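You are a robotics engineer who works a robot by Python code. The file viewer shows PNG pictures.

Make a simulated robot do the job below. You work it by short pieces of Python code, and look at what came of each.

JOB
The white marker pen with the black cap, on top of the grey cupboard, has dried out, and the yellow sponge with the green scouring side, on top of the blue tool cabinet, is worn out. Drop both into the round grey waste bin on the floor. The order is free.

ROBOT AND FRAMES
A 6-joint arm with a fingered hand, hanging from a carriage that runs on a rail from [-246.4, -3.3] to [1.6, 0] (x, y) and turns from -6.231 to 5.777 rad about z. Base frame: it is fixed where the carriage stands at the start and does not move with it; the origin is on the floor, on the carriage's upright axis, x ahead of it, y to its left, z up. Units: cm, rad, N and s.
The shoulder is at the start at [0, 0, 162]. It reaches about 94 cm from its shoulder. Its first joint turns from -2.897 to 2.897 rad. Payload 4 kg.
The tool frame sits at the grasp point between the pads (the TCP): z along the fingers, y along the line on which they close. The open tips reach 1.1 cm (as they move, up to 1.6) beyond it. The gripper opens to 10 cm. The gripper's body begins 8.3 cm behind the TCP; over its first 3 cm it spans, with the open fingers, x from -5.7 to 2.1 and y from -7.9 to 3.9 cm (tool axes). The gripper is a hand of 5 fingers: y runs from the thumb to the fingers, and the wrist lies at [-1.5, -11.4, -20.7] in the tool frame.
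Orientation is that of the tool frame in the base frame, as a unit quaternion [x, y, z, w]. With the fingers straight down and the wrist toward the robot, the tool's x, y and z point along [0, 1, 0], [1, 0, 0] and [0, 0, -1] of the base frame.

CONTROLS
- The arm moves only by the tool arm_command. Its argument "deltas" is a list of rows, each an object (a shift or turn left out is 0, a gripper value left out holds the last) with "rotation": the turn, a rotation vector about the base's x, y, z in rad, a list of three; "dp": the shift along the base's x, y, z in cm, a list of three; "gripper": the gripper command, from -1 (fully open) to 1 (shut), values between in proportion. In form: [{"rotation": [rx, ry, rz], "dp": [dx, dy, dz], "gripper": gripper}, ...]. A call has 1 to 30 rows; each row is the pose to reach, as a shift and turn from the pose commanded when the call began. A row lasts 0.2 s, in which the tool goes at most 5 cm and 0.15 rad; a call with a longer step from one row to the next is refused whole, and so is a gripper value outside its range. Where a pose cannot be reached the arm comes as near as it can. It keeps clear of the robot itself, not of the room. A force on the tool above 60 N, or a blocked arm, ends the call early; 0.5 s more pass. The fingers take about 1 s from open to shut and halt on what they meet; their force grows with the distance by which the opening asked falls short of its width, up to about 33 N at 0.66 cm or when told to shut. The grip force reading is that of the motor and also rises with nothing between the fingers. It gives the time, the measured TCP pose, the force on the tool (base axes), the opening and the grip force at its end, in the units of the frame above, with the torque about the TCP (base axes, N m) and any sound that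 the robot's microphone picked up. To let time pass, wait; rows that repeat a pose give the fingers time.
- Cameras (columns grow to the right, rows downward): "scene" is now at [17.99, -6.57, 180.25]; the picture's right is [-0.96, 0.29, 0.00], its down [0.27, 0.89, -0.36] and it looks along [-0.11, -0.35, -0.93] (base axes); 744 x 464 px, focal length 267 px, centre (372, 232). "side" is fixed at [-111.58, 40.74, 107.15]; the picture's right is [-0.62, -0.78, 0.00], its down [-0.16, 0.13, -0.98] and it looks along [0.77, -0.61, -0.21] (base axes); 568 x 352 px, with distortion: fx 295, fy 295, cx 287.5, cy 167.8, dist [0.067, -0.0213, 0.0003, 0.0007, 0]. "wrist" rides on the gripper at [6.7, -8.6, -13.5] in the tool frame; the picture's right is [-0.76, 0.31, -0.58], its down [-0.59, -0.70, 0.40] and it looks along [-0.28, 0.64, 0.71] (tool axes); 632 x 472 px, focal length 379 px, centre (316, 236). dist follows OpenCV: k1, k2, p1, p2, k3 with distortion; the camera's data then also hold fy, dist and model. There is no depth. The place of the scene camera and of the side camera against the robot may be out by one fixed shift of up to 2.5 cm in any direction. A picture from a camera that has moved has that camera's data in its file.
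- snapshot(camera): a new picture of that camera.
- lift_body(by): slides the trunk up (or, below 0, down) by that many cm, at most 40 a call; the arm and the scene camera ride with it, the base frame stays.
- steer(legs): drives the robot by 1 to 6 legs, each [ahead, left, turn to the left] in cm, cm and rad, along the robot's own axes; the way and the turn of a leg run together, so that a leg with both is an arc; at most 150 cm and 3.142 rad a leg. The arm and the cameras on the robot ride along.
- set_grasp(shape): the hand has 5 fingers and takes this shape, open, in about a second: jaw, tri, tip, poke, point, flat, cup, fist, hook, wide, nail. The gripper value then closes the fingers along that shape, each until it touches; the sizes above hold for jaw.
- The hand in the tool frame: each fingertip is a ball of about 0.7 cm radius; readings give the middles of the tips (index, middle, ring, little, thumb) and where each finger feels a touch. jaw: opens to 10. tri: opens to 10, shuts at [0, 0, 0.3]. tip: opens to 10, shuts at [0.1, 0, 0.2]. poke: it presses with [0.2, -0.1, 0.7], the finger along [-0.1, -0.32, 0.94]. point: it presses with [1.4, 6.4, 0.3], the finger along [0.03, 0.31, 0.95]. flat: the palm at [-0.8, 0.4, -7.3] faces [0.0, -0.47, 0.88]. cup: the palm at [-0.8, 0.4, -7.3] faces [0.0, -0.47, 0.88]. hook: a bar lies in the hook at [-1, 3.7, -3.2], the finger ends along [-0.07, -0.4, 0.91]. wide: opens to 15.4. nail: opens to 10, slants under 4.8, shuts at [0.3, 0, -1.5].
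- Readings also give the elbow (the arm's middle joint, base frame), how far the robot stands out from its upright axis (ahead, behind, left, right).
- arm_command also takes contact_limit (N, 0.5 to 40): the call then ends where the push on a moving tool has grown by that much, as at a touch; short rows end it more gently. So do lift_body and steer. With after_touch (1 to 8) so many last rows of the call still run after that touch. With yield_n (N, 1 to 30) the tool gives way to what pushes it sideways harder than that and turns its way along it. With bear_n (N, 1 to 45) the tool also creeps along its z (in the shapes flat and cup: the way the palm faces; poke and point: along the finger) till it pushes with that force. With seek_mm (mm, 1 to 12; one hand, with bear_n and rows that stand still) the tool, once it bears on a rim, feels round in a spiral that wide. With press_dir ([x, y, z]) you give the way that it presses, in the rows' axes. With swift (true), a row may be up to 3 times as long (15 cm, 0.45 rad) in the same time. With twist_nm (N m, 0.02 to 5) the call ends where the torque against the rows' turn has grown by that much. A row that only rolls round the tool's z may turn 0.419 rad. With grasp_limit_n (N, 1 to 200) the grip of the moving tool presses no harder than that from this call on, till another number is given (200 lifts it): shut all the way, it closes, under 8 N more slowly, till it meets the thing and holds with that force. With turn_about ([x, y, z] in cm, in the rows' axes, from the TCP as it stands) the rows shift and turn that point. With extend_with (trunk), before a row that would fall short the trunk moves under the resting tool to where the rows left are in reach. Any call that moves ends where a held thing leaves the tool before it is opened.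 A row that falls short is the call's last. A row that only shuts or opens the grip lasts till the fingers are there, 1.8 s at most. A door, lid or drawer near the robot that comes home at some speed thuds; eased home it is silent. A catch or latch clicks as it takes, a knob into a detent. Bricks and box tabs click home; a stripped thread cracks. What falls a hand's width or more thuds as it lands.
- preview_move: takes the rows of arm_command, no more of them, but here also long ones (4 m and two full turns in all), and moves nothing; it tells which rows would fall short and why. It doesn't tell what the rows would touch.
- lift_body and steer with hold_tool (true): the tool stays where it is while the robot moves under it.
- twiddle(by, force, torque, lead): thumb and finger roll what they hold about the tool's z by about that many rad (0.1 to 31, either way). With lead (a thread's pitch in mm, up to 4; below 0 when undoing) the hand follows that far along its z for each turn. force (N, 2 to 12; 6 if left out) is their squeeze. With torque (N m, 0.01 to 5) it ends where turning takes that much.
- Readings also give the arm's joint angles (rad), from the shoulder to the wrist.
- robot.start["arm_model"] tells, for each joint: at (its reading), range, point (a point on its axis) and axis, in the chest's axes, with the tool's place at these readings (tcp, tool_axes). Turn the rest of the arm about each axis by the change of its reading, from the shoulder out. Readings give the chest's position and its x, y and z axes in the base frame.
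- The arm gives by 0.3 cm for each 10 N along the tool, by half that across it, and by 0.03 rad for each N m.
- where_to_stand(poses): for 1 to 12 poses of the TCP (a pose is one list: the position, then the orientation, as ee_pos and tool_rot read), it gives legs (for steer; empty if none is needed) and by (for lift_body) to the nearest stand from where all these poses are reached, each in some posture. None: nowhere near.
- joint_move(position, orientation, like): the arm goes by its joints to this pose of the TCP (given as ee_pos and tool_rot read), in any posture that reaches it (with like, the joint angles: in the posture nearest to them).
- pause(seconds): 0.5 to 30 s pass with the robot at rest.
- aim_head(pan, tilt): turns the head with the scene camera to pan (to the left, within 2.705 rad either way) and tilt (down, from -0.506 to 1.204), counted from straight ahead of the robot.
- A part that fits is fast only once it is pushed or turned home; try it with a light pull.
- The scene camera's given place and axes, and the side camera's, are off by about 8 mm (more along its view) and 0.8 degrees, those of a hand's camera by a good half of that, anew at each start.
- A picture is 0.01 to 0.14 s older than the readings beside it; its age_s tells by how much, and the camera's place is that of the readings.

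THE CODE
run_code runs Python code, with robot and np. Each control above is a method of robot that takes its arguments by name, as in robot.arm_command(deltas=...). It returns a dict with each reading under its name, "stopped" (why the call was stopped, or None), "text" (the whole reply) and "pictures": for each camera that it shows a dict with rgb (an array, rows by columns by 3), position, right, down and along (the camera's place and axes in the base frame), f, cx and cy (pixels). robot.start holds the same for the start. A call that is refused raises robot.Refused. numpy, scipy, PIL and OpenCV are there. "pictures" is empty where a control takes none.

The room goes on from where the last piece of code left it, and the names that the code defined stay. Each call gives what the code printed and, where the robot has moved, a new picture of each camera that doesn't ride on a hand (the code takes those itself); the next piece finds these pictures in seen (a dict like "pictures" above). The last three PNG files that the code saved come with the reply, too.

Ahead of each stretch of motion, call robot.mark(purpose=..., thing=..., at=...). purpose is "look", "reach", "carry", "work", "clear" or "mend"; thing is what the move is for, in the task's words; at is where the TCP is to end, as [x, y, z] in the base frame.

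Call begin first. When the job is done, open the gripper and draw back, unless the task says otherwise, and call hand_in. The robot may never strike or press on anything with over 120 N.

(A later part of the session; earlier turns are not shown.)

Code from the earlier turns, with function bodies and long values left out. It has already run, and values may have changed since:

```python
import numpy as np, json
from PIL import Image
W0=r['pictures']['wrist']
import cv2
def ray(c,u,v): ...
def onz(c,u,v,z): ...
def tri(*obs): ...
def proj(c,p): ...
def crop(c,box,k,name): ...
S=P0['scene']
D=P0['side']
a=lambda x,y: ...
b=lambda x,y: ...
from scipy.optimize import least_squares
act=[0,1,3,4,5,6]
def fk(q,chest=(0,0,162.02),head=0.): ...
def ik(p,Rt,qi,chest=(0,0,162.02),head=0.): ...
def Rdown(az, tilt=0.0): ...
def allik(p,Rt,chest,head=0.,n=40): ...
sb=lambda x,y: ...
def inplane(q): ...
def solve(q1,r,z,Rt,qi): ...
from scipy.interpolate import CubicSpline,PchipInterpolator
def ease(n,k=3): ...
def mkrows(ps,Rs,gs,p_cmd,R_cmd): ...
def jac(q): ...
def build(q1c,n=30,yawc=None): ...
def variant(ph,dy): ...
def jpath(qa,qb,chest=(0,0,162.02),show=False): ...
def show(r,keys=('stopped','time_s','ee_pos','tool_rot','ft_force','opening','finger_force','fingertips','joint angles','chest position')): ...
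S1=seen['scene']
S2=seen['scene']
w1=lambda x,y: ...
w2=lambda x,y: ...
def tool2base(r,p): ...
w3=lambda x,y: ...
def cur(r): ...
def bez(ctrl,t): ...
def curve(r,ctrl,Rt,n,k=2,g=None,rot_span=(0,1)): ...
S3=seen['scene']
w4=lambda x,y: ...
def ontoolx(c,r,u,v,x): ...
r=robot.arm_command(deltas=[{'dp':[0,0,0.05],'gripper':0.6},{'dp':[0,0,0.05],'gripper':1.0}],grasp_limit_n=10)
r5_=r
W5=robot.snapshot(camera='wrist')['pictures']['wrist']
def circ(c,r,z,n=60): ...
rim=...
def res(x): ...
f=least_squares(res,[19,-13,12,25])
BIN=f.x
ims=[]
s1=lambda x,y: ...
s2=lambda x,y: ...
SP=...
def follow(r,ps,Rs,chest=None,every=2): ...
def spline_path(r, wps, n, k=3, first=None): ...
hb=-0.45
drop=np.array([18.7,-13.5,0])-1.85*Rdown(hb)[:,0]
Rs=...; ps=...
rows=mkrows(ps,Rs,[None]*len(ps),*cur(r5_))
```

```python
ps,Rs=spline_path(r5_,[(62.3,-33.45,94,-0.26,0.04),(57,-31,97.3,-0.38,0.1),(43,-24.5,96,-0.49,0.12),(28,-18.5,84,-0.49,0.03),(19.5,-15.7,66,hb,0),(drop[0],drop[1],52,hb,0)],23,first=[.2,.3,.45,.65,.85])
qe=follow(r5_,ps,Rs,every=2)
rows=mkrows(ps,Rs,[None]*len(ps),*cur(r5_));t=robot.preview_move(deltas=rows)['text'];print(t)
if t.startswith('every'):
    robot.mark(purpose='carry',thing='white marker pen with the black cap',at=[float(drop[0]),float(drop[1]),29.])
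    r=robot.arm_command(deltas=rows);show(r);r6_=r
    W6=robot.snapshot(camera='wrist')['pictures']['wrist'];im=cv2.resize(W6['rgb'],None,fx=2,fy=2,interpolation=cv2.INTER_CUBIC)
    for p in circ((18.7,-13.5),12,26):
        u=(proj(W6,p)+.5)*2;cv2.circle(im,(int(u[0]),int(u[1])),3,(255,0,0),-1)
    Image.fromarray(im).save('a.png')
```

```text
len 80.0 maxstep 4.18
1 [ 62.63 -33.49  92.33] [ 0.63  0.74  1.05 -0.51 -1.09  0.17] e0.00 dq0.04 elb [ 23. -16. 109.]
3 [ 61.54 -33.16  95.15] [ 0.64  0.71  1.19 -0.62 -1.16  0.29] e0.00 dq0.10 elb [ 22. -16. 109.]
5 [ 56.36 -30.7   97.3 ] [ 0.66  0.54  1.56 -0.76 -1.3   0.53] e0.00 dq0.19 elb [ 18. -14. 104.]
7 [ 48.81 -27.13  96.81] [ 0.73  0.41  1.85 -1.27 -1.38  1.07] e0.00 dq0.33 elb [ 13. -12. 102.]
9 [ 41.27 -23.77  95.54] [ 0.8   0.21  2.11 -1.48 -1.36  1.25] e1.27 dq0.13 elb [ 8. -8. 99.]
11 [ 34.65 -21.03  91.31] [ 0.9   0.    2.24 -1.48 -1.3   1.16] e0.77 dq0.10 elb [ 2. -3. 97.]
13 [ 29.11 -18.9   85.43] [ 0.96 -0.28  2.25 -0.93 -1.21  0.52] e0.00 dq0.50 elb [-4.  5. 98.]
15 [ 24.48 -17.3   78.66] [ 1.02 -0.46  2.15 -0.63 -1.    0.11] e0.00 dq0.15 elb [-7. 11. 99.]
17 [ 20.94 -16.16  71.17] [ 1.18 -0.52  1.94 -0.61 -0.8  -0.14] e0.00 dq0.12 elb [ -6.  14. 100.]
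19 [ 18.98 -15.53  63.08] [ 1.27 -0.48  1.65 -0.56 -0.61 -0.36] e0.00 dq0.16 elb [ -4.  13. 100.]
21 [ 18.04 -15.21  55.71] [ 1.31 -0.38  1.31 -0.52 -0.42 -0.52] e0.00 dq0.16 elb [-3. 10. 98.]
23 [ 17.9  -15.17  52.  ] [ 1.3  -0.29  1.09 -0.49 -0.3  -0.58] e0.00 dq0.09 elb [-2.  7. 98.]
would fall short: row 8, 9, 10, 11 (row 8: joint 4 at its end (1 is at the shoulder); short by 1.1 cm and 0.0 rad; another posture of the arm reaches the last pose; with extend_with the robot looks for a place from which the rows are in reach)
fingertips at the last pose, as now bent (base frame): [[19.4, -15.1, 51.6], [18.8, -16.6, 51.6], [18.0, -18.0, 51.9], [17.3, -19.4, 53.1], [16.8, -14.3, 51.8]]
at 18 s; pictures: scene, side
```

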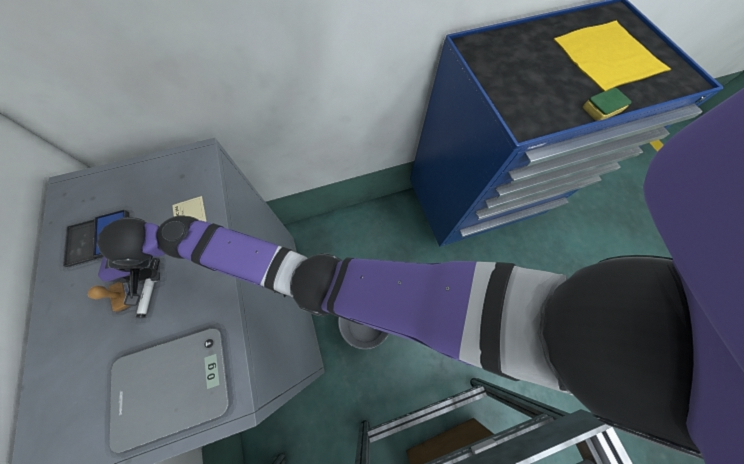

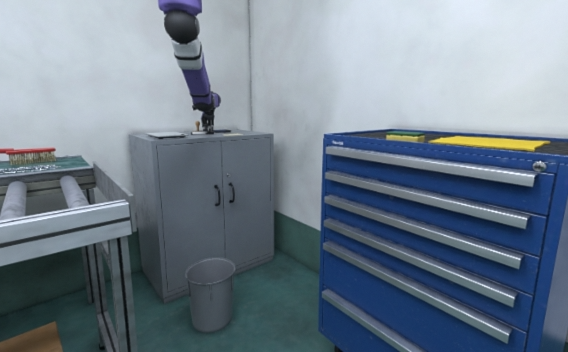

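```python
hm=lambda x,y:np.arctan2(y,x)-1.5/np.hypot(x,y)
ps,Rs=spline_path(r5_,[(62.3,-33.45,94,-0.27,0.05),(57,-30.5,97.3,-0.42,0.14),(43,-23,96,hm(43,-23)+.01,0.22),(28,-17,84,-0.54,0.1),(19.5,-15.3,66,-0.48,0),(drop[0],drop[1],52,hb,0)],23,first=[.2,.3,.45,.65,.85])
qe=follow(r5_,ps,Rs,every=2)
rows=mkrows(ps,Rs,[None]*len(ps),*cur(r5_));t=robot.preview_move(deltas=rows)['text'];print(t)
if t.startswith('every'):
    robot.mark(purpose='carry',thing='white marker pen with the black cap',at=[float(drop[0]),float(drop[1]),29.])
    r=robot.arm_command(deltas=rows);show(r);r6_=r
    W6=robot.snapshot(camera='wrist')['pictures']['wrist'];im=cv2.resize(W6['rgb'],None,fx=2,fy=2,interpolation=cv2.INTER_CUBIC)
    for p in circ((18.7,-13.5),12,26):
        u=(proj(W6,p)+.5)*2;cv2.circle(im,(int(u[0]),int(u[1])),3,(255,0,0),-1)
    Image.fromarray(im).save('a.png')
```

```text
len 80.5 maxstep 4.21
1 [ 62.63 -33.49  92.33] [ 0.63  0.74  1.05 -0.51 -1.09  0.17] e0.00 dq0.04 elb [ 22. -16. 109.]
3 [ 61.53 -33.11  95.16] [ 0.63  0.69  1.22 -0.57 -1.16  0.28] e0.00 dq0.12 elb [ 21. -16. 108.]
5 [ 56.5  -30.23  97.3 ] [ 0.61  0.48  1.62 -0.5  -1.29  0.35] e0.00 dq0.21 elb [ 17. -12. 103.]
7 [ 49.15 -26.14  96.84] [ 0.59  0.23  1.97 -0.36 -1.34  0.28] e0.00 dq0.16 elb [10. -7. 99.]
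9 [ 41.7  -22.41  95.68] [ 0.58 -0.02  2.22 -0.2  -1.34  0.15] e0.00 dq0.12 elb [ 3. -2. 97.]
11 [ 35.   -19.48  91.61] [ 0.6  -0.24  2.32 -0.17 -1.26  0.11] e0.00 dq0.11 elb [-4.  3. 97.]
13 [ 29.36 -17.38  85.73] [ 0.69 -0.42  2.3  -0.23 -1.11  0.1 ] e0.00 dq0.08 elb [-9.  7. 99.]
15 [ 24.61 -16.23  78.89] [ 0.88 -0.53  2.17 -0.38 -0.93  0.04] e0.00 dq0.11 elb [-10.  12. 100.]
17 [ 21.   -15.52  71.32] [ 1.09 -0.55  1.96 -0.5  -0.77 -0.13] e0.00 dq0.12 elb [ -8.  14. 101.]
19 [ 19.   -15.25  63.16] [ 1.23 -0.49  1.66 -0.52 -0.6  -0.33] e0.00 dq0.16 elb [ -5.  13. 100.]
21 [ 18.04 -15.18  55.74] [ 1.3  -0.38  1.31 -0.51 -0.41 -0.51] e0.00 dq0.16 elb [-3. 10. 98.]
23 [ 17.9  -15.17  52.  ] [ 1.3  -0.29  1.09 -0.49 -0.3  -0.58] e0.00 dq0.09 elb [-2.  7. 98.]
every row is in reach
fingertips at the last pose, as now bent (base frame): [[19.4, -15.1, 51.6], [18.8, -16.6, 51.6], [18.0, -18.0, 51.9], [17.3, -19.4, 53.1], [16.8, -14.3, 51.8]]
time_s: 23.1
ee_pos: [18.33, -14.8, 51.83]
tool_rot: [0.848, 0.53, 0.002, 0.001]
ft_force: [0.4, -0.7, 0.1]
moment: [-0.01, 0.02, 0.0]
opening: 1.49
finger_force: 9.8
shape: jaw
fingertips: [[0.49, 1.19, 0.25], [-1.03, 1.46, 0.31], [-2.8, 1.36, 0.13], [-4.35, 1.1, -1.2], [0.05, -1.28, 0.17]]
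touch: [[0.56, 0.82, 0.5], [-1.02, 0.92, 0.52], [-2.76, 0.73, 0.28], -, [0.07, -0.76, 0.4]]
joint angles: [1.26, -0.291, 0.0, 1.08, -0.473, -0.276, -0.557]
elbow: [-2.38, 6.81, 97.97]
joints allow a turn about the tool's z of: [2.443, -1.571]
trunk travel left (down, up): [-29.6, 30.4]
robot x, y, heading: [-0.07, -0.11, 0.001]
stands out: [26.6, 9.4, 14.9, 21.4]
chest position: [-0.05, -0.05, 134.28]
chest axes: [[1.0, 0.0, 0.0], [0.0, 1.0, 0.0001], [0.0, -0.0001, 1.0]]
head pan, tilt: [-1.868, 1.201]
at 23 s; pictures: scene, side, a.png
```

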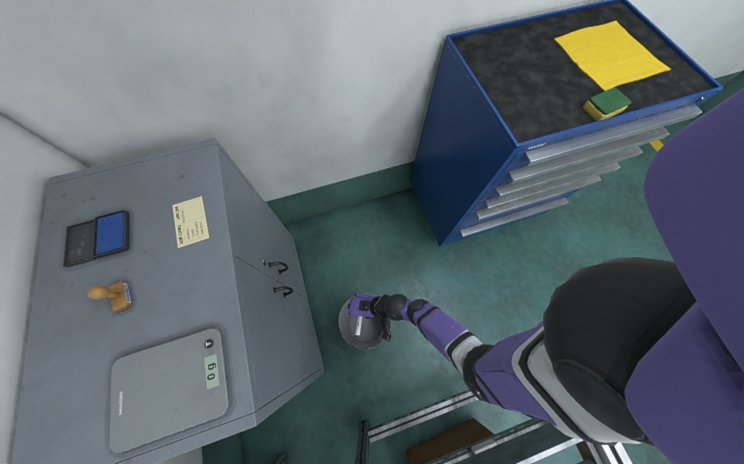

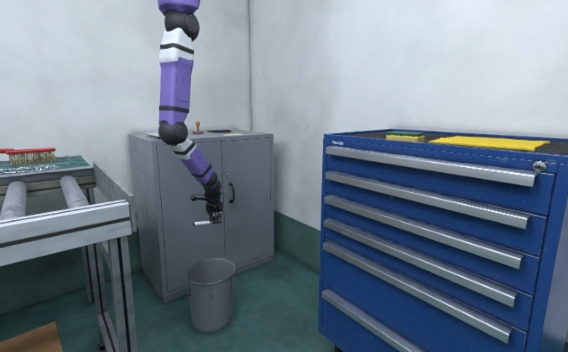

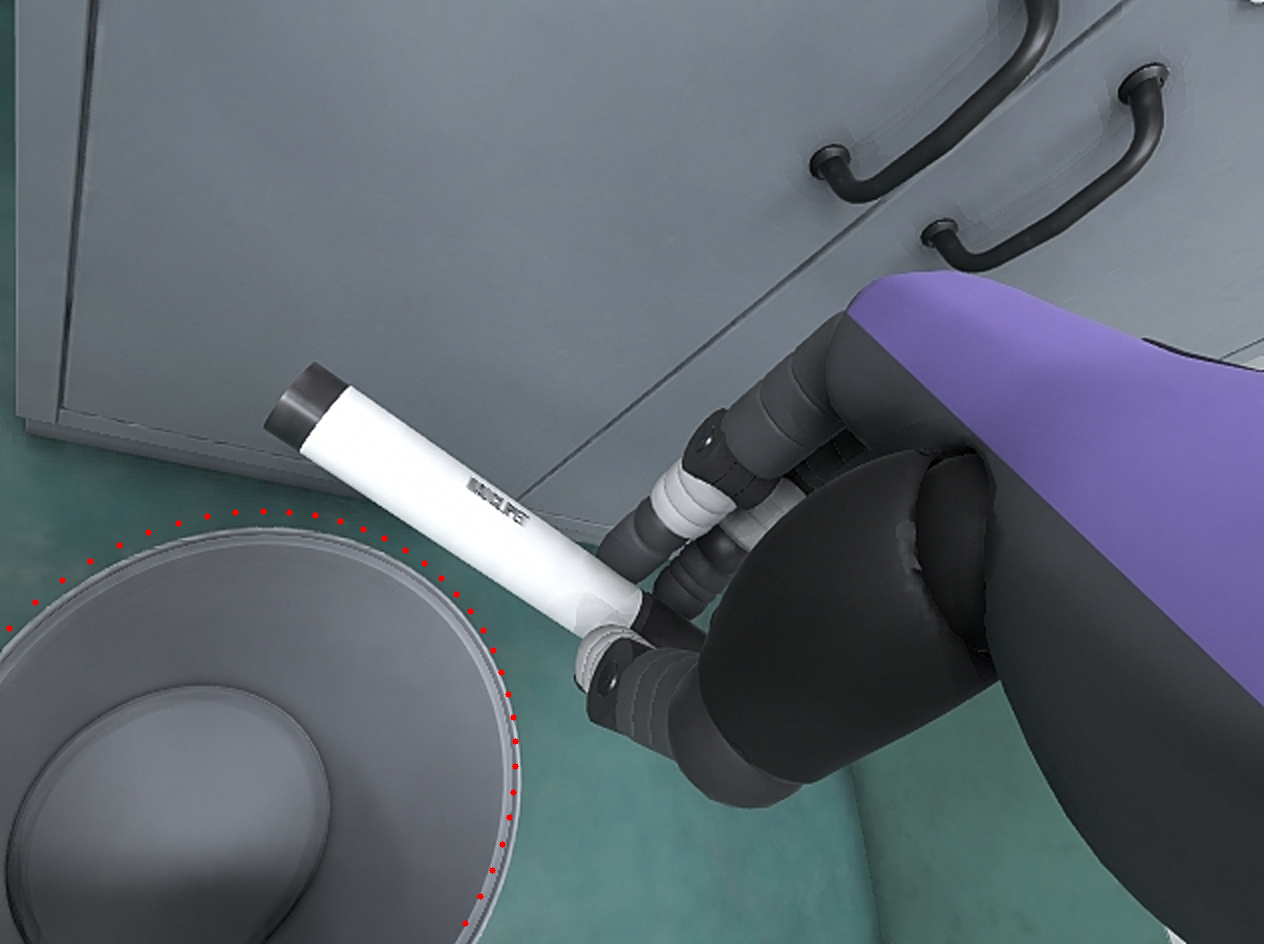

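```python
w6=lambda x,y:(W6,x/2-.5,y/2-.5)
rim2=[w6(0,652),w6(100,572),w6(270,527),w6(400,562),w6(490,650),w6(521,770),w6(505,880),w6(473,943)]
def res(x): return [np.linalg.norm(onz(*o,x[3])[:2]-x[:2])-x[2] for o in rim2+rim[14:]+rim[:8]]
f=least_squares(res,[19,-13,12,25]);print(f.x);BIN=f.x
r=robot.lift_body(by=-25);show(r);r7_=r
W7=robot.snapshot(camera='wrist')['pictures']['wrist'];Image.fromarray(W7['rgb']).save('a.png')
```

```text
[ 18.66 -14.04  12.18  24.96]
time_s: 26.7
ee_pos: [18.31, -14.79, 26.92]
tool_rot: [0.848, 0.53, 0.001, 0.001]
ft_force: [0.7, 0.0, -0.6]
moment: [0.03, -0.01, -0.01]
opening: 1.37
finger_force: 10.4
shape: jaw
fingertips: [[0.49, 1.19, 0.25], [-1.05, 1.46, 0.34], [-2.69, 1.42, 0.1], [-4.35, 1.1, -1.2], [0.05, -1.28, 0.17]]
touch: [[0.61, 0.74, 0.53], [-1.02, 0.91, 0.47], [-2.71, 0.91, 0.37], -, [0.09, -0.88, 0.35]]
joint angles: [1.262, -0.295, 0.0, 1.089, -0.473, -0.281, -0.555]
elbow: [-2.27, 6.94, 72.68]
trunk travel left (down, up): [-4.6, 55.4]
robot x, y, heading: [-0.07, -0.11, 0.001]
stands out: [26.5, 9.4, 15.1, 21.4]
chest position: [-0.03, -0.05, 109.29]
chest axes: [[1.0, 0.0, 0.0], [0.0, 1.0, 0.0001], [0.0, -0.0001, 1.0]]
head pan, tilt: [-1.868, 1.201]
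at 27 s; pictures: scene, side, a.png
```

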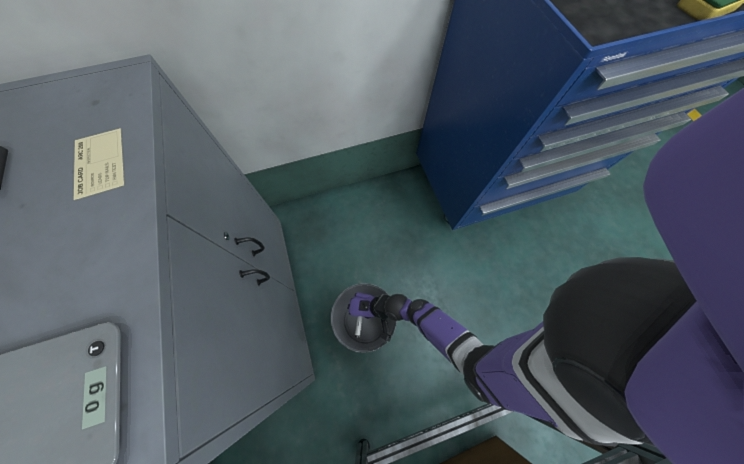

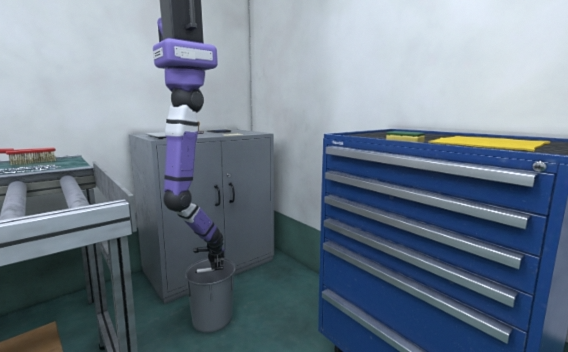

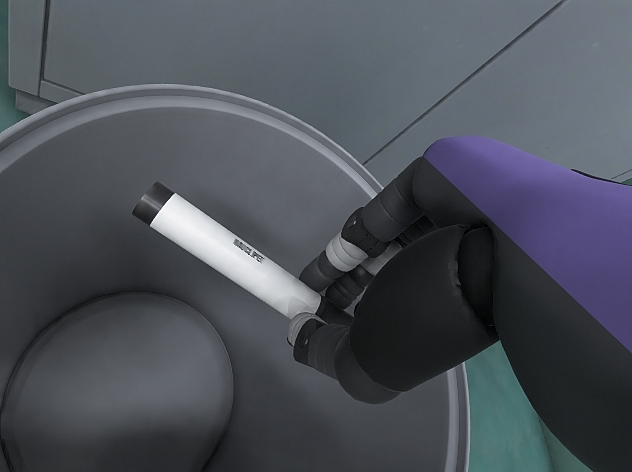

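```python
robot.mark(purpose='clear',thing='white marker pen with the black cap',at=[18.3,-14.8,57.])
r=robot.arm_command(deltas=[{'gripper':-0.7}]);show(r);r8_=r
W8=robot.snapshot(camera='wrist')['pictures']['wrist'];Image.fromarray(W8['rgb']).save('a.png')
SC=np.mean([x[0] for x in SP],axis=0);la=(SP[0][0]+SP[3][0]-SP[1][0]-SP[2][0])/2;hs=np.arctan2(la[1],la[0])-np.pi/2;print(SC,la,hs)
for c in (-20,-25,-30,-35):
    for zc in (140,146,152,158):
        o=[]
        for z in (97,106):
            q,e=ik(np.array([SC[0],SC[1],z]),Rdown(hs),[2.2,.3,0,1.4,-.9,-.7,.2],(c,0,zc));o.append('%s e%.1f'%(q[act],e))
        print(c,zc,*o)
    for zc in (112,106):
        print('  bin',zc,ik(np.array([18.6,-14,29]),Rdown(-0.4),[.4,.3,0,1.,0,-.5,0],(c,0,zc)))
```

```text
time_s: 31.8
ee_pos: [18.32, -14.84, 26.88]
tool_rot: [0.848, 0.53, 0.001, 0.001]
ft_force: [0.6, 0.0, 0.4]
mean force: [0.17, 0.1, -0.04]
moment: [-0.02, -0.01, -0.03]
opening: 7.96
finger_force: 0.0
shape: jaw
fingertips: [[0.58, 4.91, 0.21], [-1.09, 5.03, 0.39], [-2.7, 4.99, 0.01], [-4.27, 4.81, -1.77], [0.08, -5.03, 0.3]]
joint angles: [1.262, -0.293, 0.0, 1.086, -0.473, -0.279, -0.557]
elbow: [-2.26, 6.93, 72.8]
joints allow a turn about the tool's z of: [2.443, -1.571]
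trunk travel left (down, up): [-4.6, 55.4]
robot x, y, heading: [-0.07, -0.11, 0.001]
stands out: [26.6, 9.4, 15.0, 21.8]
chest position: [-0.02, -0.06, 109.29]
chest axes: [[1.0, 0.0, 0.0], [0.0, 1.0, 0.0], [0.0, 0.0, 1.0]]
head pan, tilt: [-1.868, 1.201]
heard: thud
[-61.28 -44.84  98.34] [ 9.23  1.47 -0.06] -1.413153978822305
-20 140 [ 2.63  0.8   0.95 -1.46 -0.97  0.29] e0.0 [ 2.61  1.05  0.69 -1.48 -0.97  0.33] e4.3
-20 146 [ 2.62  0.74  0.84 -1.23 -0.93  0.02] e0.0 [ 2.62  0.86  0.91 -1.48 -0.97  0.33] e1.4
-20 152 [ 2.61  0.73  0.66 -0.99 -0.84 -0.26] e0.0 [ 2.63  0.77  0.9  -1.34 -0.95  0.16] e0.0
-20 158 [ 2.58  0.88  0.15 -0.73 -0.59 -0.62] e0.4 [ 2.62  0.73  0.76 -1.11 -0.89 -0.12] e0.0
  bin 112 (array([ 0.37,  0.16,  0.  ,  0.6 ,  0.02, -0.12,  0.02]), np.float64(2.9039156356044775e-13))
  bin 106 (array([ 0.37, -0.03,  0.  ,  1.1 ,  0.02, -0.42,  0.01]), np.float64(2.3770994652492567e-10))
-25 140 [ 2.57  0.69  1.14 -1.48 -0.98  0.4 ] e1.8 [ 2.55  0.87  1.   -1.48 -0.99  0.46] e7.2
-25 146 [ 2.58  0.62  1.09 -1.35 -0.97  0.22] e0.0 [ 2.56  0.73  1.13 -1.48 -0.99  0.43] e3.7
-25 152 [ 2.57  0.57  0.95 -1.1  -0.9  -0.07] e0.0 [ 2.58  0.65  1.14 -1.47 -0.98  0.37] e0.0
-25 158 [ 2.55  0.59  0.71 -0.88 -0.78 -0.34] e0.0 [ 2.58  0.59  1.03 -1.22 -0.94  0.07] e0.0
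  bin 112 (array([0.31, 0.4 , 0.  , 0.21, 0.05, 0.03, 0.07]), np.float64(0.8225644415699829))
  bin 106 (array([ 0.31,  0.11,  0.  ,  0.92,  0.06, -0.39,  0.05]), np.float64(6.370503961404481e-14))
-30 140 [ 2.51  0.55  1.35 -1.48 -1.01  0.5 ] e3.2 [ 2.48  0.61  1.43 -1.48 -1.01  0.6 ] e8.8
-30 146 [ 2.53  0.51  1.29 -1.43 -0.99  0.38] e0.0 [ 2.5   0.57  1.38 -1.48 -1.01  0.53] e5.1
-30 152 [ 2.52  0.45  1.16 -1.16 -0.94  0.07] e0.0 [ 2.52  0.54  1.32 -1.48 -1.    0.46] e1.3
-30 158 [ 2.5   0.44  0.98 -0.92 -0.84 -0.21] e0.0 [ 2.52  0.48  1.23 -1.29 -0.97  0.22] e0.0
  bin 112 (array([ 0.27,  0.46,  0.  ,  0.21,  0.08, -0.03,  0.1 ]), np.float64(3.2510511374237194))
  bin 106 (array([ 0.27,  0.3 ,  0.  ,  0.66,  0.08, -0.32,  0.08]), np.float64(3.114535419357541e-11))
-35 140 [ 2.44  0.44  1.54 -1.48 -1.03  0.59] e3.9 [ 2.41  0.47  1.67 -1.48 -1.03  0.69] e9.5
-35 146 [ 2.46  0.42  1.45 -1.48 -1.02  0.51] e0.0 [ 2.43  0.44  1.59 -1.48 -1.03  0.63] e5.8
-35 152 [ 2.45  0.35  1.34 -1.18 -0.97  0.17] e0.0 [ 2.45  0.43  1.5  -1.48 -1.03  0.55] e2.0
-35 158 [ 2.43  0.32  1.17 -0.93 -0.88 -0.11] e0.0 [ 2.46  0.38  1.4  -1.32 -1.    0.34] e0.0
  bin 112 (array([ 0.24,  0.51,  0.  ,  0.21,  0.09, -0.07,  0.12]), np.float64(5.91728500438858))
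  bin 106 (array([ 0.24,  0.56,  0.  ,  0.21,  0.1 , -0.13,  0.12]), np.float64(1.1077637804146956))
at 32 s; pictures: scene, side, a.png
```

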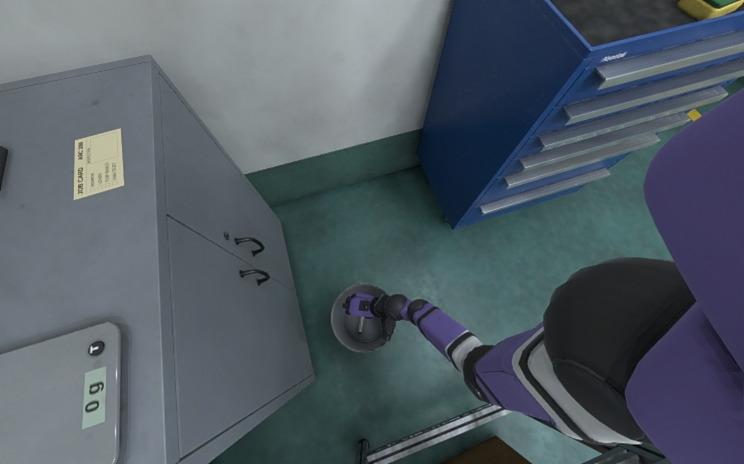

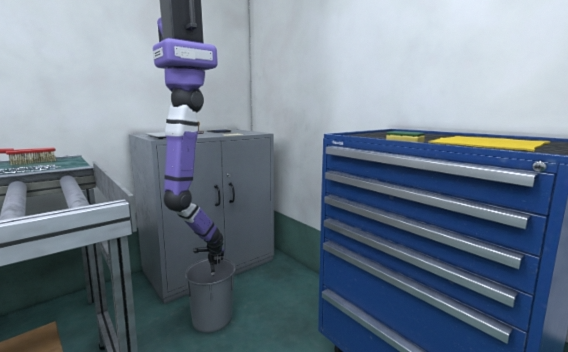

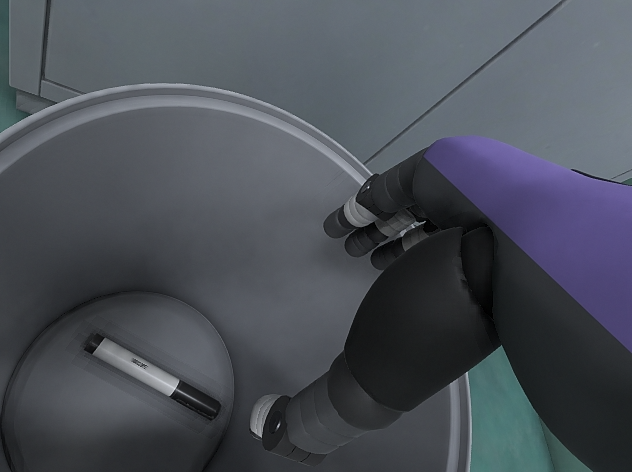

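```python
for c in (-45,-50,-55,-60,-65):
    o=[]
    for z in (97,103,108):
        q,e=ik(np.array([SC[0],SC[1],z]),Rdown(hs),[2.,.3,0,1.6,-.6,-1.,.2],(c,0,149.3));o.append('%s e%.1f'%(q[act],e))
    print(c,*o)
# front lip of the cabinet and the sponge's foot
for z in (96.3,):
    print('lip',[onz(*s2(*uv),z) for uv in ((0,700),(480,565),(960,435))],[onz(*s1(*uv),z) for uv in ((0,610),(480,470),(960,320))])
print('corner',tri((S2,517,145),(S1,478.5,196.5),sb(88,146)),tri((S2,447,35),(S1,430,105),sb(487,114)))
print('foot',tri(s1(225,372),s2(148,445)))
print('cloth corner',tri(s1(440,212),s2(425,255),sb(710,188)))
crop(S2,(500,0,744,170),5,'a.png')
```

```text
-45 [ 2.29  0.2   1.65 -1.26 -1.06  0.46] e0.0 [ 2.28  0.26  1.76 -1.48 -1.09  0.73] e1.9 [ 2.26  0.26  1.85 -1.48 -1.11  0.79] e5.1
-50 [ 2.17  0.12  1.75 -1.17 -1.1   0.47] e0.0 [ 2.18  0.2   1.86 -1.48 -1.14  0.83] e1.4 [ 2.16  0.21  1.95 -1.48 -1.16  0.88] e4.6
-55 [ 2.03  0.05  1.83 -1.   -1.14  0.44] e0.0 [ 2.06  0.17  1.93 -1.48 -1.2   0.93] e0.9 [ 2.04  0.17  2.02 -1.48 -1.21  0.98] e4.1
-60 [ 1.86 -0.01  1.89 -0.75 -1.18  0.34] e0.0 [ 1.93  0.15  1.97 -1.48 -1.27  1.04] e0.2 [ 1.91  0.15  2.06 -1.48 -1.28  1.09] e3.5
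-65 [ 1.65 -0.05  1.92 -0.4  -1.2   0.19] e0.0 [ 1.78  0.11  2.01 -1.27 -1.34  0.96] e0.0 [ 1.42  0.07  2.16  0.61 -1.58 -0.62] e0.0
lip [array([-47.36, -40.55,  96.3 ]), array([-59.86, -40.77,  96.3 ]), array([-72.76, -40.86,  96.3 ])] [array([-44.35, -40.54,  96.3 ]), array([-60.75, -40.69,  96.3 ]), array([-77.99, -41.17,  96.3 ])]
corner (array([-31.77, -39.84,  96.14]), array([0.25, 0.13, 0.31])) (array([-31.02, -84.91,  96.  ]), array([0.09, 0.08, 0.02]))
foot (array([-55.66, -46.55,  95.56]), array([0.04, 0.04]))
cloth corner (array([-65.83, -50.2 ,  95.52]), array([0.38, 0.27, 0.63]))
at 32 s; pictures: a.png
```

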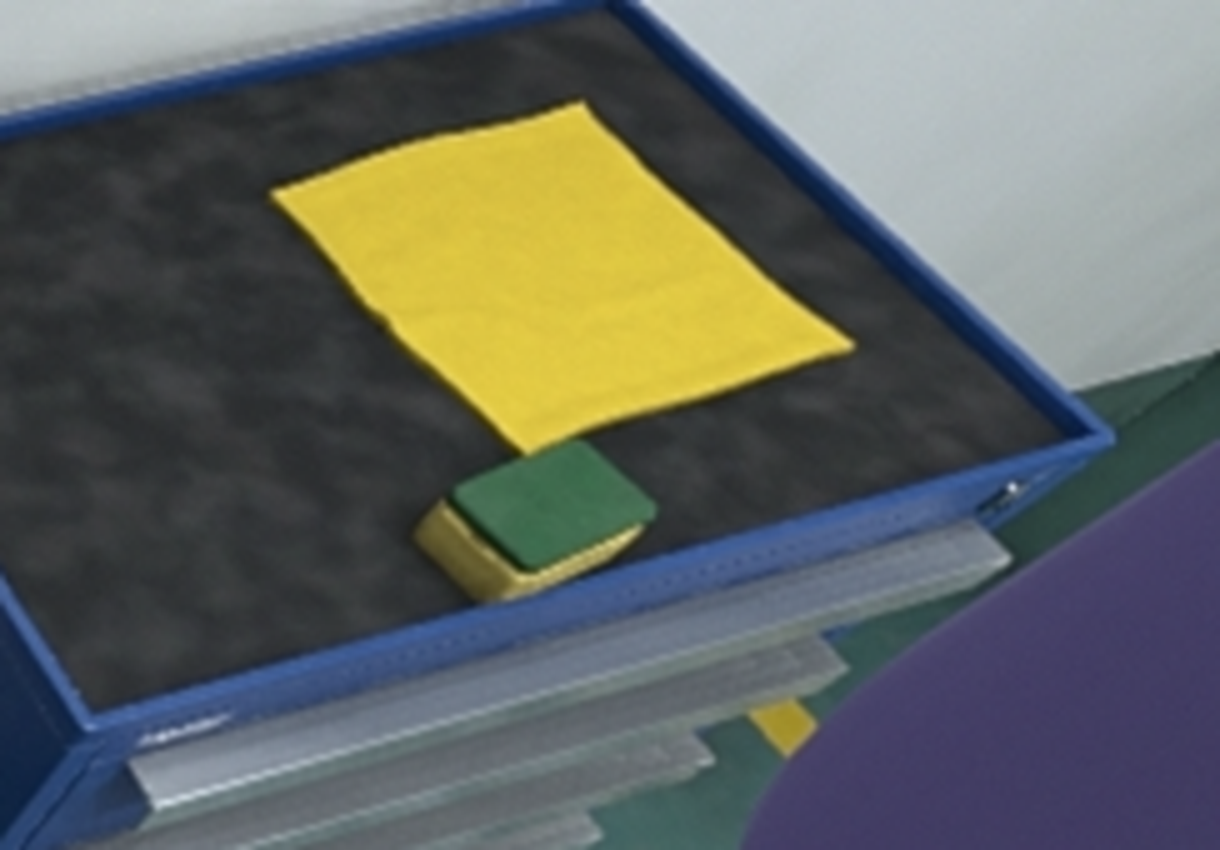

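```python
for c in (-16,-19,-22,-25):
    for z,tl,dh in ((97.3,0,0),(100,0,0),(103,0,0),(103,0.1,0),(104,0,-0.15),(104,0.1,-0.2),(106,0.1,-0.35)):
        q,e=ik(np.array([SC[0],SC[1],z]),Rdown(hs+dh,tl),[2.6,.7,0,.9,-1.1,-.9,0],(c,-0.3,149.3));print(c,z,tl,dh,q[act],'e%.1f'%e)
    print('  bin',ik(np.array([18.6,-14,28]),Rdown(-0.4),[.4,.3,0,1.,0,-.5,0],(c,0,109.3)))
```

```text
-16 97.3 0 0 [ 2.65  0.88  0.45 -0.98 -0.82 -0.33] e0.0
-16 100 0 0 [ 2.66  0.87  0.57 -1.09 -0.87 -0.19] e0.0
-16 103 0 0 [ 2.66  0.88  0.66 -1.21 -0.91 -0.05] e0.0
-16 103 0.1 0 [ 2.7   0.85  0.67 -1.23 -0.81 -0.07] e0.0
-16 104 0 -0.15 [ 2.65  0.79  0.88 -1.21 -0.96  0.15] e0.0
-16 104 0.1 -0.2 [ 2.68  0.71  0.98 -1.2  -0.88  0.17] e0.0
-16 106 0.1 -0.35 [ 2.66  0.65  1.17 -1.17 -0.96  0.35] e0.0
  bin (array([ 0.44, -0.03,  0.  ,  0.93, -0.03, -0.25, -0.03]), np.float64(5.7073477215908125e-11))
-19 97.3 0 0 [ 2.63  0.75  0.71 -1.09 -0.88 -0.16] e0.0
-19 100 0 0 [ 2.64  0.76  0.79 -1.2  -0.92 -0.03] e0.0
-19 103 0 0 [ 2.64  0.79  0.85 -1.31 -0.94  0.1 ] e0.0
-19 103 0.1 0 [ 2.68  0.75  0.87 -1.32 -0.84  0.08] e0.0
-19 104 0 -0.15 [ 2.63  0.71  1.03 -1.3  -0.99  0.28] e0.0
-19 104 0.1 -0.2 [ 2.66  0.64  1.13 -1.26 -0.91  0.28] e0.0
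-19 106 0.1 -0.35 [ 2.64  0.59  1.3  -1.23 -0.98  0.45] e0.0
  bin (array([ 0.39,  0.05,  0.  ,  0.83,  0.01, -0.24,  0.01]), np.float64(4.996675704643843e-14))
-22 97.3 0 0 [ 2.61  0.66  0.89 -1.17 -0.92 -0.03] e0.0
-22 100 0 0 [ 2.61  0.68  0.95 -1.28 -0.94  0.1 ] e0.0
-22 103 0 0 [ 2.62  0.71  1.01 -1.4  -0.96  0.24] e0.0
-22 103 0.1 0 [ 2.65  0.67  1.04 -1.39 -0.86  0.2 ] e0.0
-22 104 0 -0.15 [ 2.61  0.65  1.16 -1.38 -1.01  0.4 ] e0.0
-22 104 0.1 -0.2 [ 2.63  0.57  1.26 -1.31 -0.93  0.38] e0.0
-22 106 0.1 -0.35 [ 2.61  0.53  1.41 -1.28 -1.01  0.54] e0.0
  bin (array([ 0.35,  0.15,  0.  ,  0.7 ,  0.03, -0.2 ,  0.04]), np.float64(5.180745038474224e-10))
-25 97.3 0 0 [ 2.58  0.58  1.04 -1.23 -0.94  0.08] e0.0
-25 100 0 0 [ 2.59  0.61  1.09 -1.34 -0.96  0.21] e0.0
-25 103 0 0 [ 2.59  0.64  1.14 -1.47 -0.98  0.36] e0.0
-25 103 0.1 0 [ 2.63  0.6   1.18 -1.44 -0.88  0.31] e0.0
-25 104 0 -0.15 [ 2.58  0.59  1.28 -1.44 -1.03  0.51] e0.0
-25 104 0.1 -0.2 [ 2.6   0.51  1.38 -1.35 -0.95  0.46] e0.0
-25 106 0.1 -0.35 [ 2.58  0.47  1.52 -1.32 -1.04  0.62] e0.0
  bin (array([ 0.31,  0.29,  0.  ,  0.49,  0.05, -0.13,  0.06]), np.float64(9.50346182864875e-10))
at 32 s; pictures: none, as the robot has not moved
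```

```python
robot.mark(purpose='clear',thing='white marker pen with the black cap',at=[18.3,-14.8,67.])
r=robot.lift_body(by=40);show(r);r9_=r
ps,Rs=spline_path(r9_,[(9,-27,78,-0.95,0.02),(-7,-38.5,92,-1.5,0.06),(-24,-43.5,102,-1.72,0.1),(-39.5,-44,104,-1.6,0.08)],20)
qe=follow(r9_,ps,Rs,every=1)
rows=mkrows(ps,Rs,[None]*len(ps),*cur(r9_));t=robot.preview_move(deltas=rows)['text'];print(t)
```

```text
time_s: 37.2
ee_pos: [18.28, -14.86, 66.94]
tool_rot: [0.848, 0.53, 0.001, 0.001]
ft_force: [0.6, -1.0, 0.0]
moment: [0.0, 0.01, 0.05]
opening: 7.96
finger_force: 0.0
shape: jaw
fingertips: [[0.58, 4.91, 0.21], [-1.09, 5.03, 0.39], [-2.7, 4.99, 0.01], [-4.27, 4.81, -1.77], [0.08, -5.03, 0.3]]
joint angles: [1.265, -0.29, 0.0, 1.077, -0.475, -0.274, -0.562]
elbow: [-2.11, 6.68, 112.91]
trunk travel left (down, up): [-44.6, 15.4]
robot x, y, heading: [-0.07, -0.11, 0.001]
stands out: [26.6, 9.4, 14.9, 21.8]
chest position: [0.07, -0.0, 149.4]
chest axes: [[1.0, 0.0, 0.0], [0.0, 1.0, -0.0001], [0.0, 0.0001, 1.0]]
head pan, tilt: [-1.868, 1.201]
len 79.4 maxstep 4.58
1 [ 17.64 -15.93  67.82] [ 1.32 -0.31  1.13 -0.49 -0.31 -0.55] e0.00 dq0.06 elb [ -2.   8. 113.]
2 [ 16.54 -17.68  69.3 ] [ 1.41 -0.33  1.21 -0.51 -0.36 -0.54] e0.00 dq0.09 elb [ -1.   8. 113.]
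3 [ 14.9  -20.07  71.37] [ 1.51 -0.35  1.31 -0.53 -0.43 -0.5 ] e0.00 dq0.11 elb [ -0.   9. 113.]
4 [ 12.64 -23.02  74.05] [ 1.63 -0.37  1.43 -0.55 -0.51 -0.44] e0.00 dq0.11 elb [  1.  10. 113.]
5 [ 10.19 -25.79  76.75] [ 1.72 -0.38  1.53 -0.57 -0.58 -0.37] e0.00 dq0.10 elb [  2.  10. 114.]
6 [  7.56 -28.38  79.47] [ 1.8  -0.37  1.62 -0.59 -0.65 -0.29] e0.00 dq0.09 elb [  2.  10. 113.]
7 [  4.81 -30.84  82.17] [ 1.87 -0.36  1.7  -0.59 -0.71 -0.2 ] e0.00 dq0.08 elb [  3.   9. 113.]
8 [  1.91 -33.17  84.84] [ 1.92 -0.33  1.77 -0.59 -0.78 -0.12] e0.00 dq0.08 elb [  3.   8. 113.]
9 [ -1.16 -35.32  87.48] [ 1.98 -0.3   1.82 -0.6  -0.84 -0.04] e0.00 dq0.08 elb [  3.   7. 113.]
10 [ -4.4  -37.24  90.07] [ 2.04 -0.25  1.87 -0.63 -0.91  0.04] e0.00 dq0.08 elb [  3.   5. 113.]
11 [ -7.85 -38.87  92.61] [ 2.12 -0.19  1.89 -0.71 -0.97  0.13] e0.00 dq0.09 elb [  2.   3. 112.]
12 [-11.33 -40.32  95.21] [ 2.19 -0.12  1.91 -0.8  -1.02  0.24] e0.00 dq0.11 elb [  1.   1. 112.]
13 [-14.91 -41.63  97.74] [ 2.26 -0.04  1.91 -0.91 -1.06  0.36] e0.00 dq0.12 elb [ -1.  -2. 112.]
14 [-18.73 -42.71 100.02] [ 2.33  0.06  1.89 -1.04 -1.09  0.48] e0.00 dq0.13 elb [ -4.  -4. 113.]
15 [-22.91 -43.41 101.73] [ 2.41  0.16  1.83 -1.17 -1.08  0.58] e0.00 dq0.13 elb [ -7.  -6. 113.]
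16 [-27.38 -43.69 102.7 ] [ 2.49  0.27  1.72 -1.27 -1.05  0.61] e0.00 dq0.11 elb [-11.  -8. 115.]
17 [-31.89 -43.87 103.45] [ 2.55  0.38  1.58 -1.33 -1.01  0.58] e0.00 dq0.14 elb [-14. -10. 116.]
18 [-35.43 -43.96 103.83] [ 2.6   0.47  1.44 -1.35 -0.98  0.51] e0.00 dq0.14 elb [-17. -10. 118.]
19 [-37.97 -43.99 103.98] [ 2.63  0.54  1.32 -1.35 -0.96  0.44] e0.00 dq0.12 elb [-19. -11. 120.]
20 [-39.5 -44.  104. ] [ 2.64  0.59  1.24 -1.34 -0.94  0.38] e0.00 dq0.08 elb [-21. -11. 121.]
every row is in reach
fingertips at the last pose, as now bent (base frame): [[-39.0, -48.9, 104.2], [-40.7, -49.0, 104.0], [-42.3, -48.9, 104.4], [-43.9, -48.6, 106.2], [-39.4, -39.1, 103.3]]
at 37 s; pictures: scene, side
```

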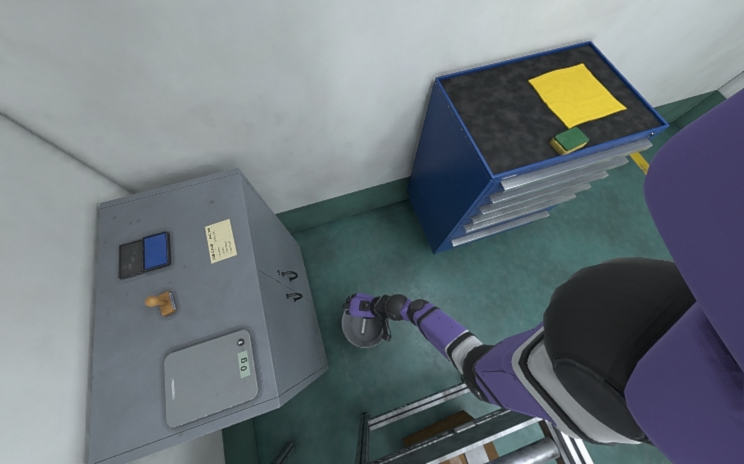

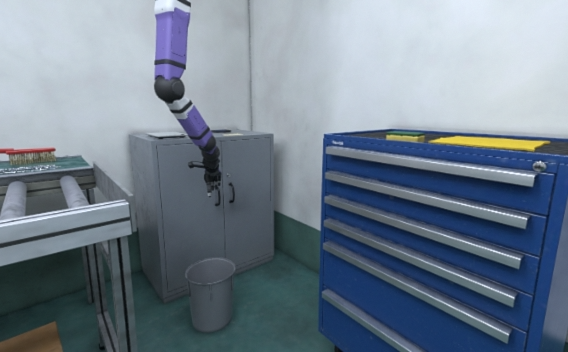

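```python
S9=seen['scene']
robot.mark(purpose='reach',thing='yellow sponge with the green scouring side',at=[-61.,-44.8,97.5])
r=robot.arm_command(deltas=rows);show(r);r10_=r
W10=robot.snapshot(camera='wrist')['pictures']['wrist'];Image.fromarray(W10['rgb']).save('b.png')
if r['stopped'] is None and abs(r['ee_pos'][2]-104)<1:
    r=robot.steer(legs=[[-20,0,0]]);show(r);r11_=r
    W11=robot.snapshot(camera='wrist')['pictures']['wrist'];Image.fromarray(W11['rgb']).resize((1264,944),Image.LANCZOS).save('a.png')
```

```text
time_s: 41.7
ee_pos: [-39.59, -44.05, 104.06]
tool_rot: [0.999, -0.013, 0.0, 0.042]
ft_force: [-0.4, -0.7, -0.1]
moment: [0.01, 0.03, 0.0]
opening: 7.97
finger_force: 0.0
shape: jaw
fingertips: [[0.58, 4.91, 0.21], [-1.09, 5.03, 0.39], [-2.7, 4.99, 0.01], [-4.27, 4.81, -1.77], [0.08, -5.03, 0.3]]
joint angles: [2.641, 0.59, 0.0, 1.236, -1.34, -0.939, 0.379]
elbow: [-20.85, -11.56, 120.73]
joints allow a turn about the tool's z of: [0.524, -0.175]
trunk travel left (down, up): [-44.6, 15.4]
robot x, y, heading: [-0.07, -0.11, 0.001]
stands out: [26.6, 48.3, 9.6, 50.7]
chest position: [0.07, -0.0, 149.39]
chest axes: [[1.0, 0.0, 0.0], [0.0, 1.0, -0.0001], [0.0, 0.0001, 1.0]]
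head pan, tilt: [-1.868, 1.201]
time_s: 43.4
ee_pos: [-59.69, -44.15, 104.0]
tool_rot: [0.999, -0.014, -0.001, 0.042]
ft_force: [0.6, -0.1, 1.2]
moment: [0.01, -0.02, 0.0]
opening: 7.97
finger_force: 0.1
shape: jaw
fingertips: [[0.58, 4.91, 0.21], [-1.09, 5.03, 0.39], [-2.7, 4.99, 0.01], [-4.27, 4.81, -1.77], [0.08, -5.03, 0.3]]
joint angles: [2.641, 0.586, 0.0, 1.241, -1.342, -0.939, 0.38]
elbow: [-40.84, -11.52, 120.53]
trunk travel left (down, up): [-44.6, 15.4]
robot x, y, heading: [-19.7, -0.25, -0.001]
stands out: [26.5, 48.3, 9.6, 50.7]
chest position: [-19.96, -0.2, 149.32]
chest axes: [[1.0, -0.0014, -0.0001], [0.0014, 1.0, 0.0], [0.0001, 0.0, 1.0]]
head pan, tilt: [-1.868, 1.201]
at 43 s; pictures: scene, side, b.png, a.png
```

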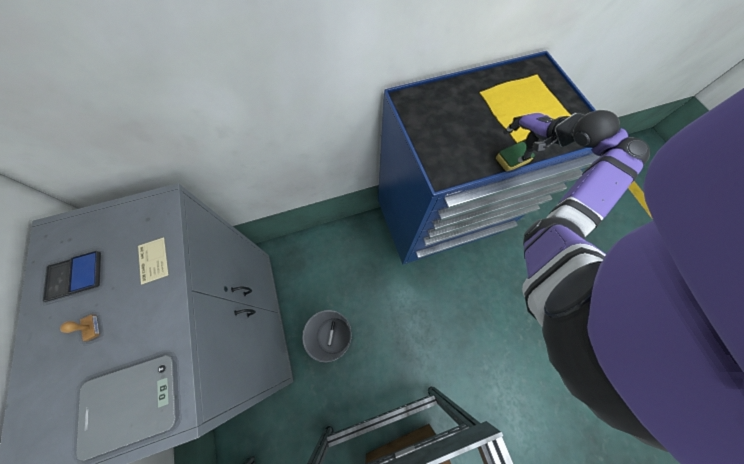

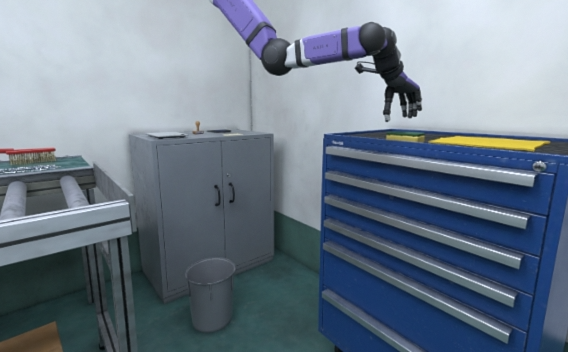

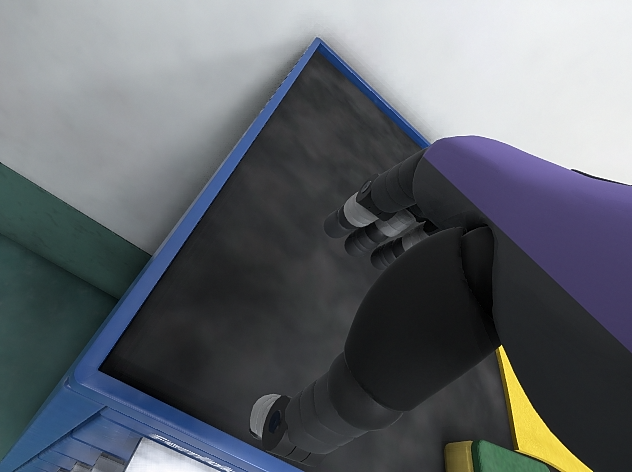

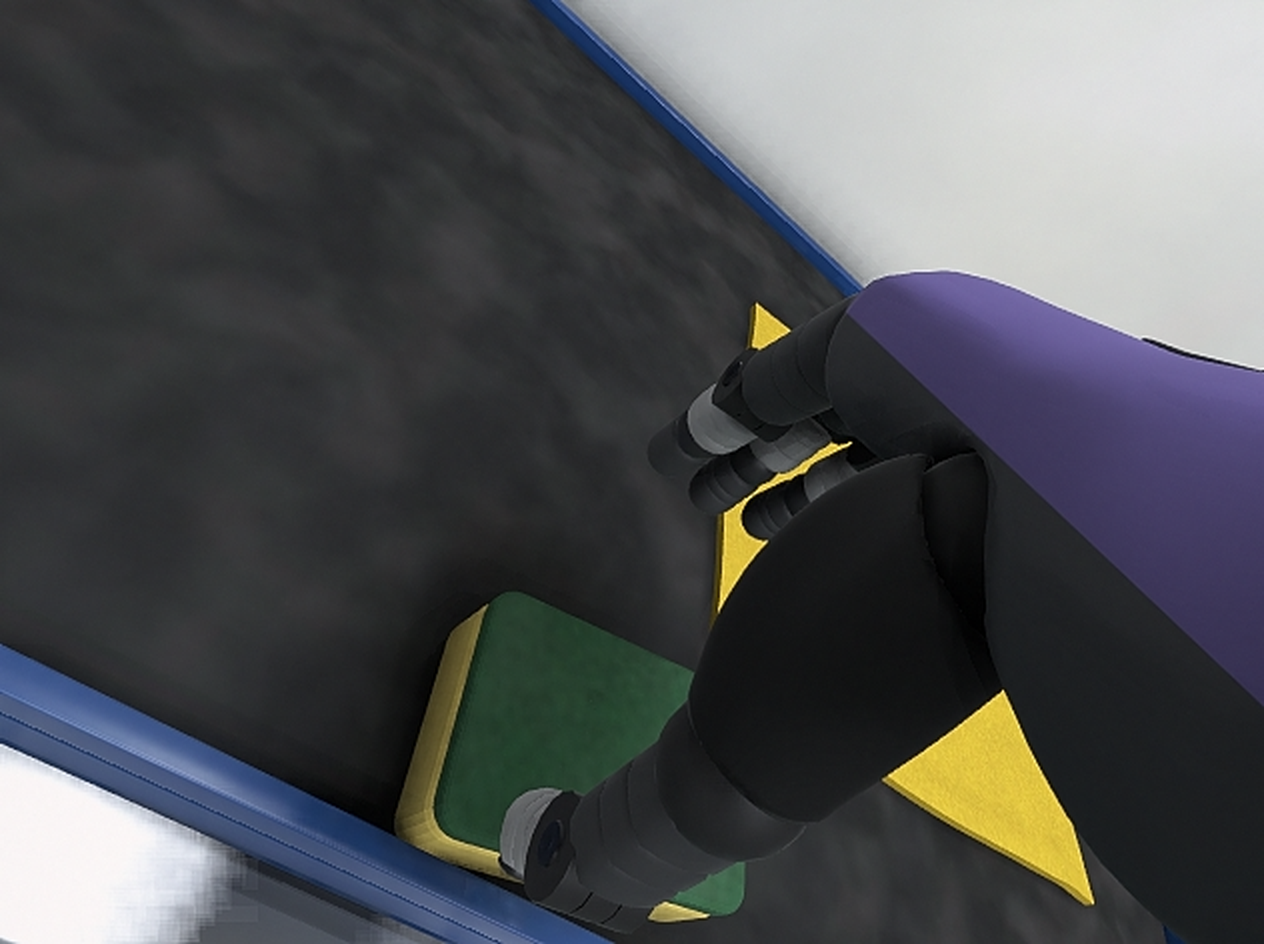

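```python
crop(W10,(420,400,632,472),6,'a.png')
crop(W11,(180,280,400,472),6,'b.png')
w10=lambda x,y:(W10,x-.5,y-.5);w11=lambda x,y:(W11,x/2-.5,y/2-.5)
print('green back corner',tri(w10(479,441),w11(505,591)))
print('blue back corner',tri(w10(318,38),(S2,447,35),(S1,430,105),sb(487,114)))
for z in (97.8,98.3,98.8):
    print(z,[onz(*w11(*uv),z) for uv in ((500,588),(432,830),(742,915),(693,668),(498,850))])
for z in (95.8,96.3):
    print('lip inner',z,[onz(*w11(*uv),z) for uv in ((0,644),(395,835),(612,941))],[onz(*w10(*uv),z) for uv in ((98,369),(300,470))])
```

```text
green back corner (array([-58.26, -46.22,  99.09]), array([0.02, 0.02]))
blue back corner (array([-31.61, -85.07,  96.05]), array([1.5 , 0.58, 0.47, 0.58]))
97.8 [array([-58.49, -47.05,  97.8 ]), array([-59.44, -40.31,  97.8 ]), array([-69.45, -42.04,  97.8 ]), array([-65.9 , -48.51,  97.8 ]), array([-61.25, -40.58,  97.8 ])]
98.3 [array([-58.34, -46.72,  98.3 ]), array([-59.26, -40.16,  98.3 ]), array([-69.  , -41.85,  98.3 ]), array([-65.55, -48.14,  98.3 ]), array([-61.03, -40.42,  98.3 ])]
98.8 [array([-58.18, -46.39,  98.8 ]), array([-59.08, -40.01,  98.8 ]), array([-68.56, -41.65,  98.8 ]), array([-65.2 , -47.77,  98.8 ]), array([-60.8 , -40.27,  98.8 ])]
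lip inner 95.8 [array([-49.33, -40.33,  95.8 ]), array([-59.27, -40.4 ,  95.8 ]), array([-66.51, -40.42,  95.8 ])] [array([-33.82, -40.33,  95.8 ]), array([-46.18, -40.3 ,  95.8 ])]
lip inner 96.3 [array([-49.41, -40.2 ,  96.3 ]), array([-59.11, -40.26,  96.3 ]), array([-66.17, -40.29,  96.3 ])] [array([-33.79, -40.2 ,  96.3 ]), array([-45.85, -40.17,  96.3 ])]
at 43 s; pictures: a.png, b.png
```

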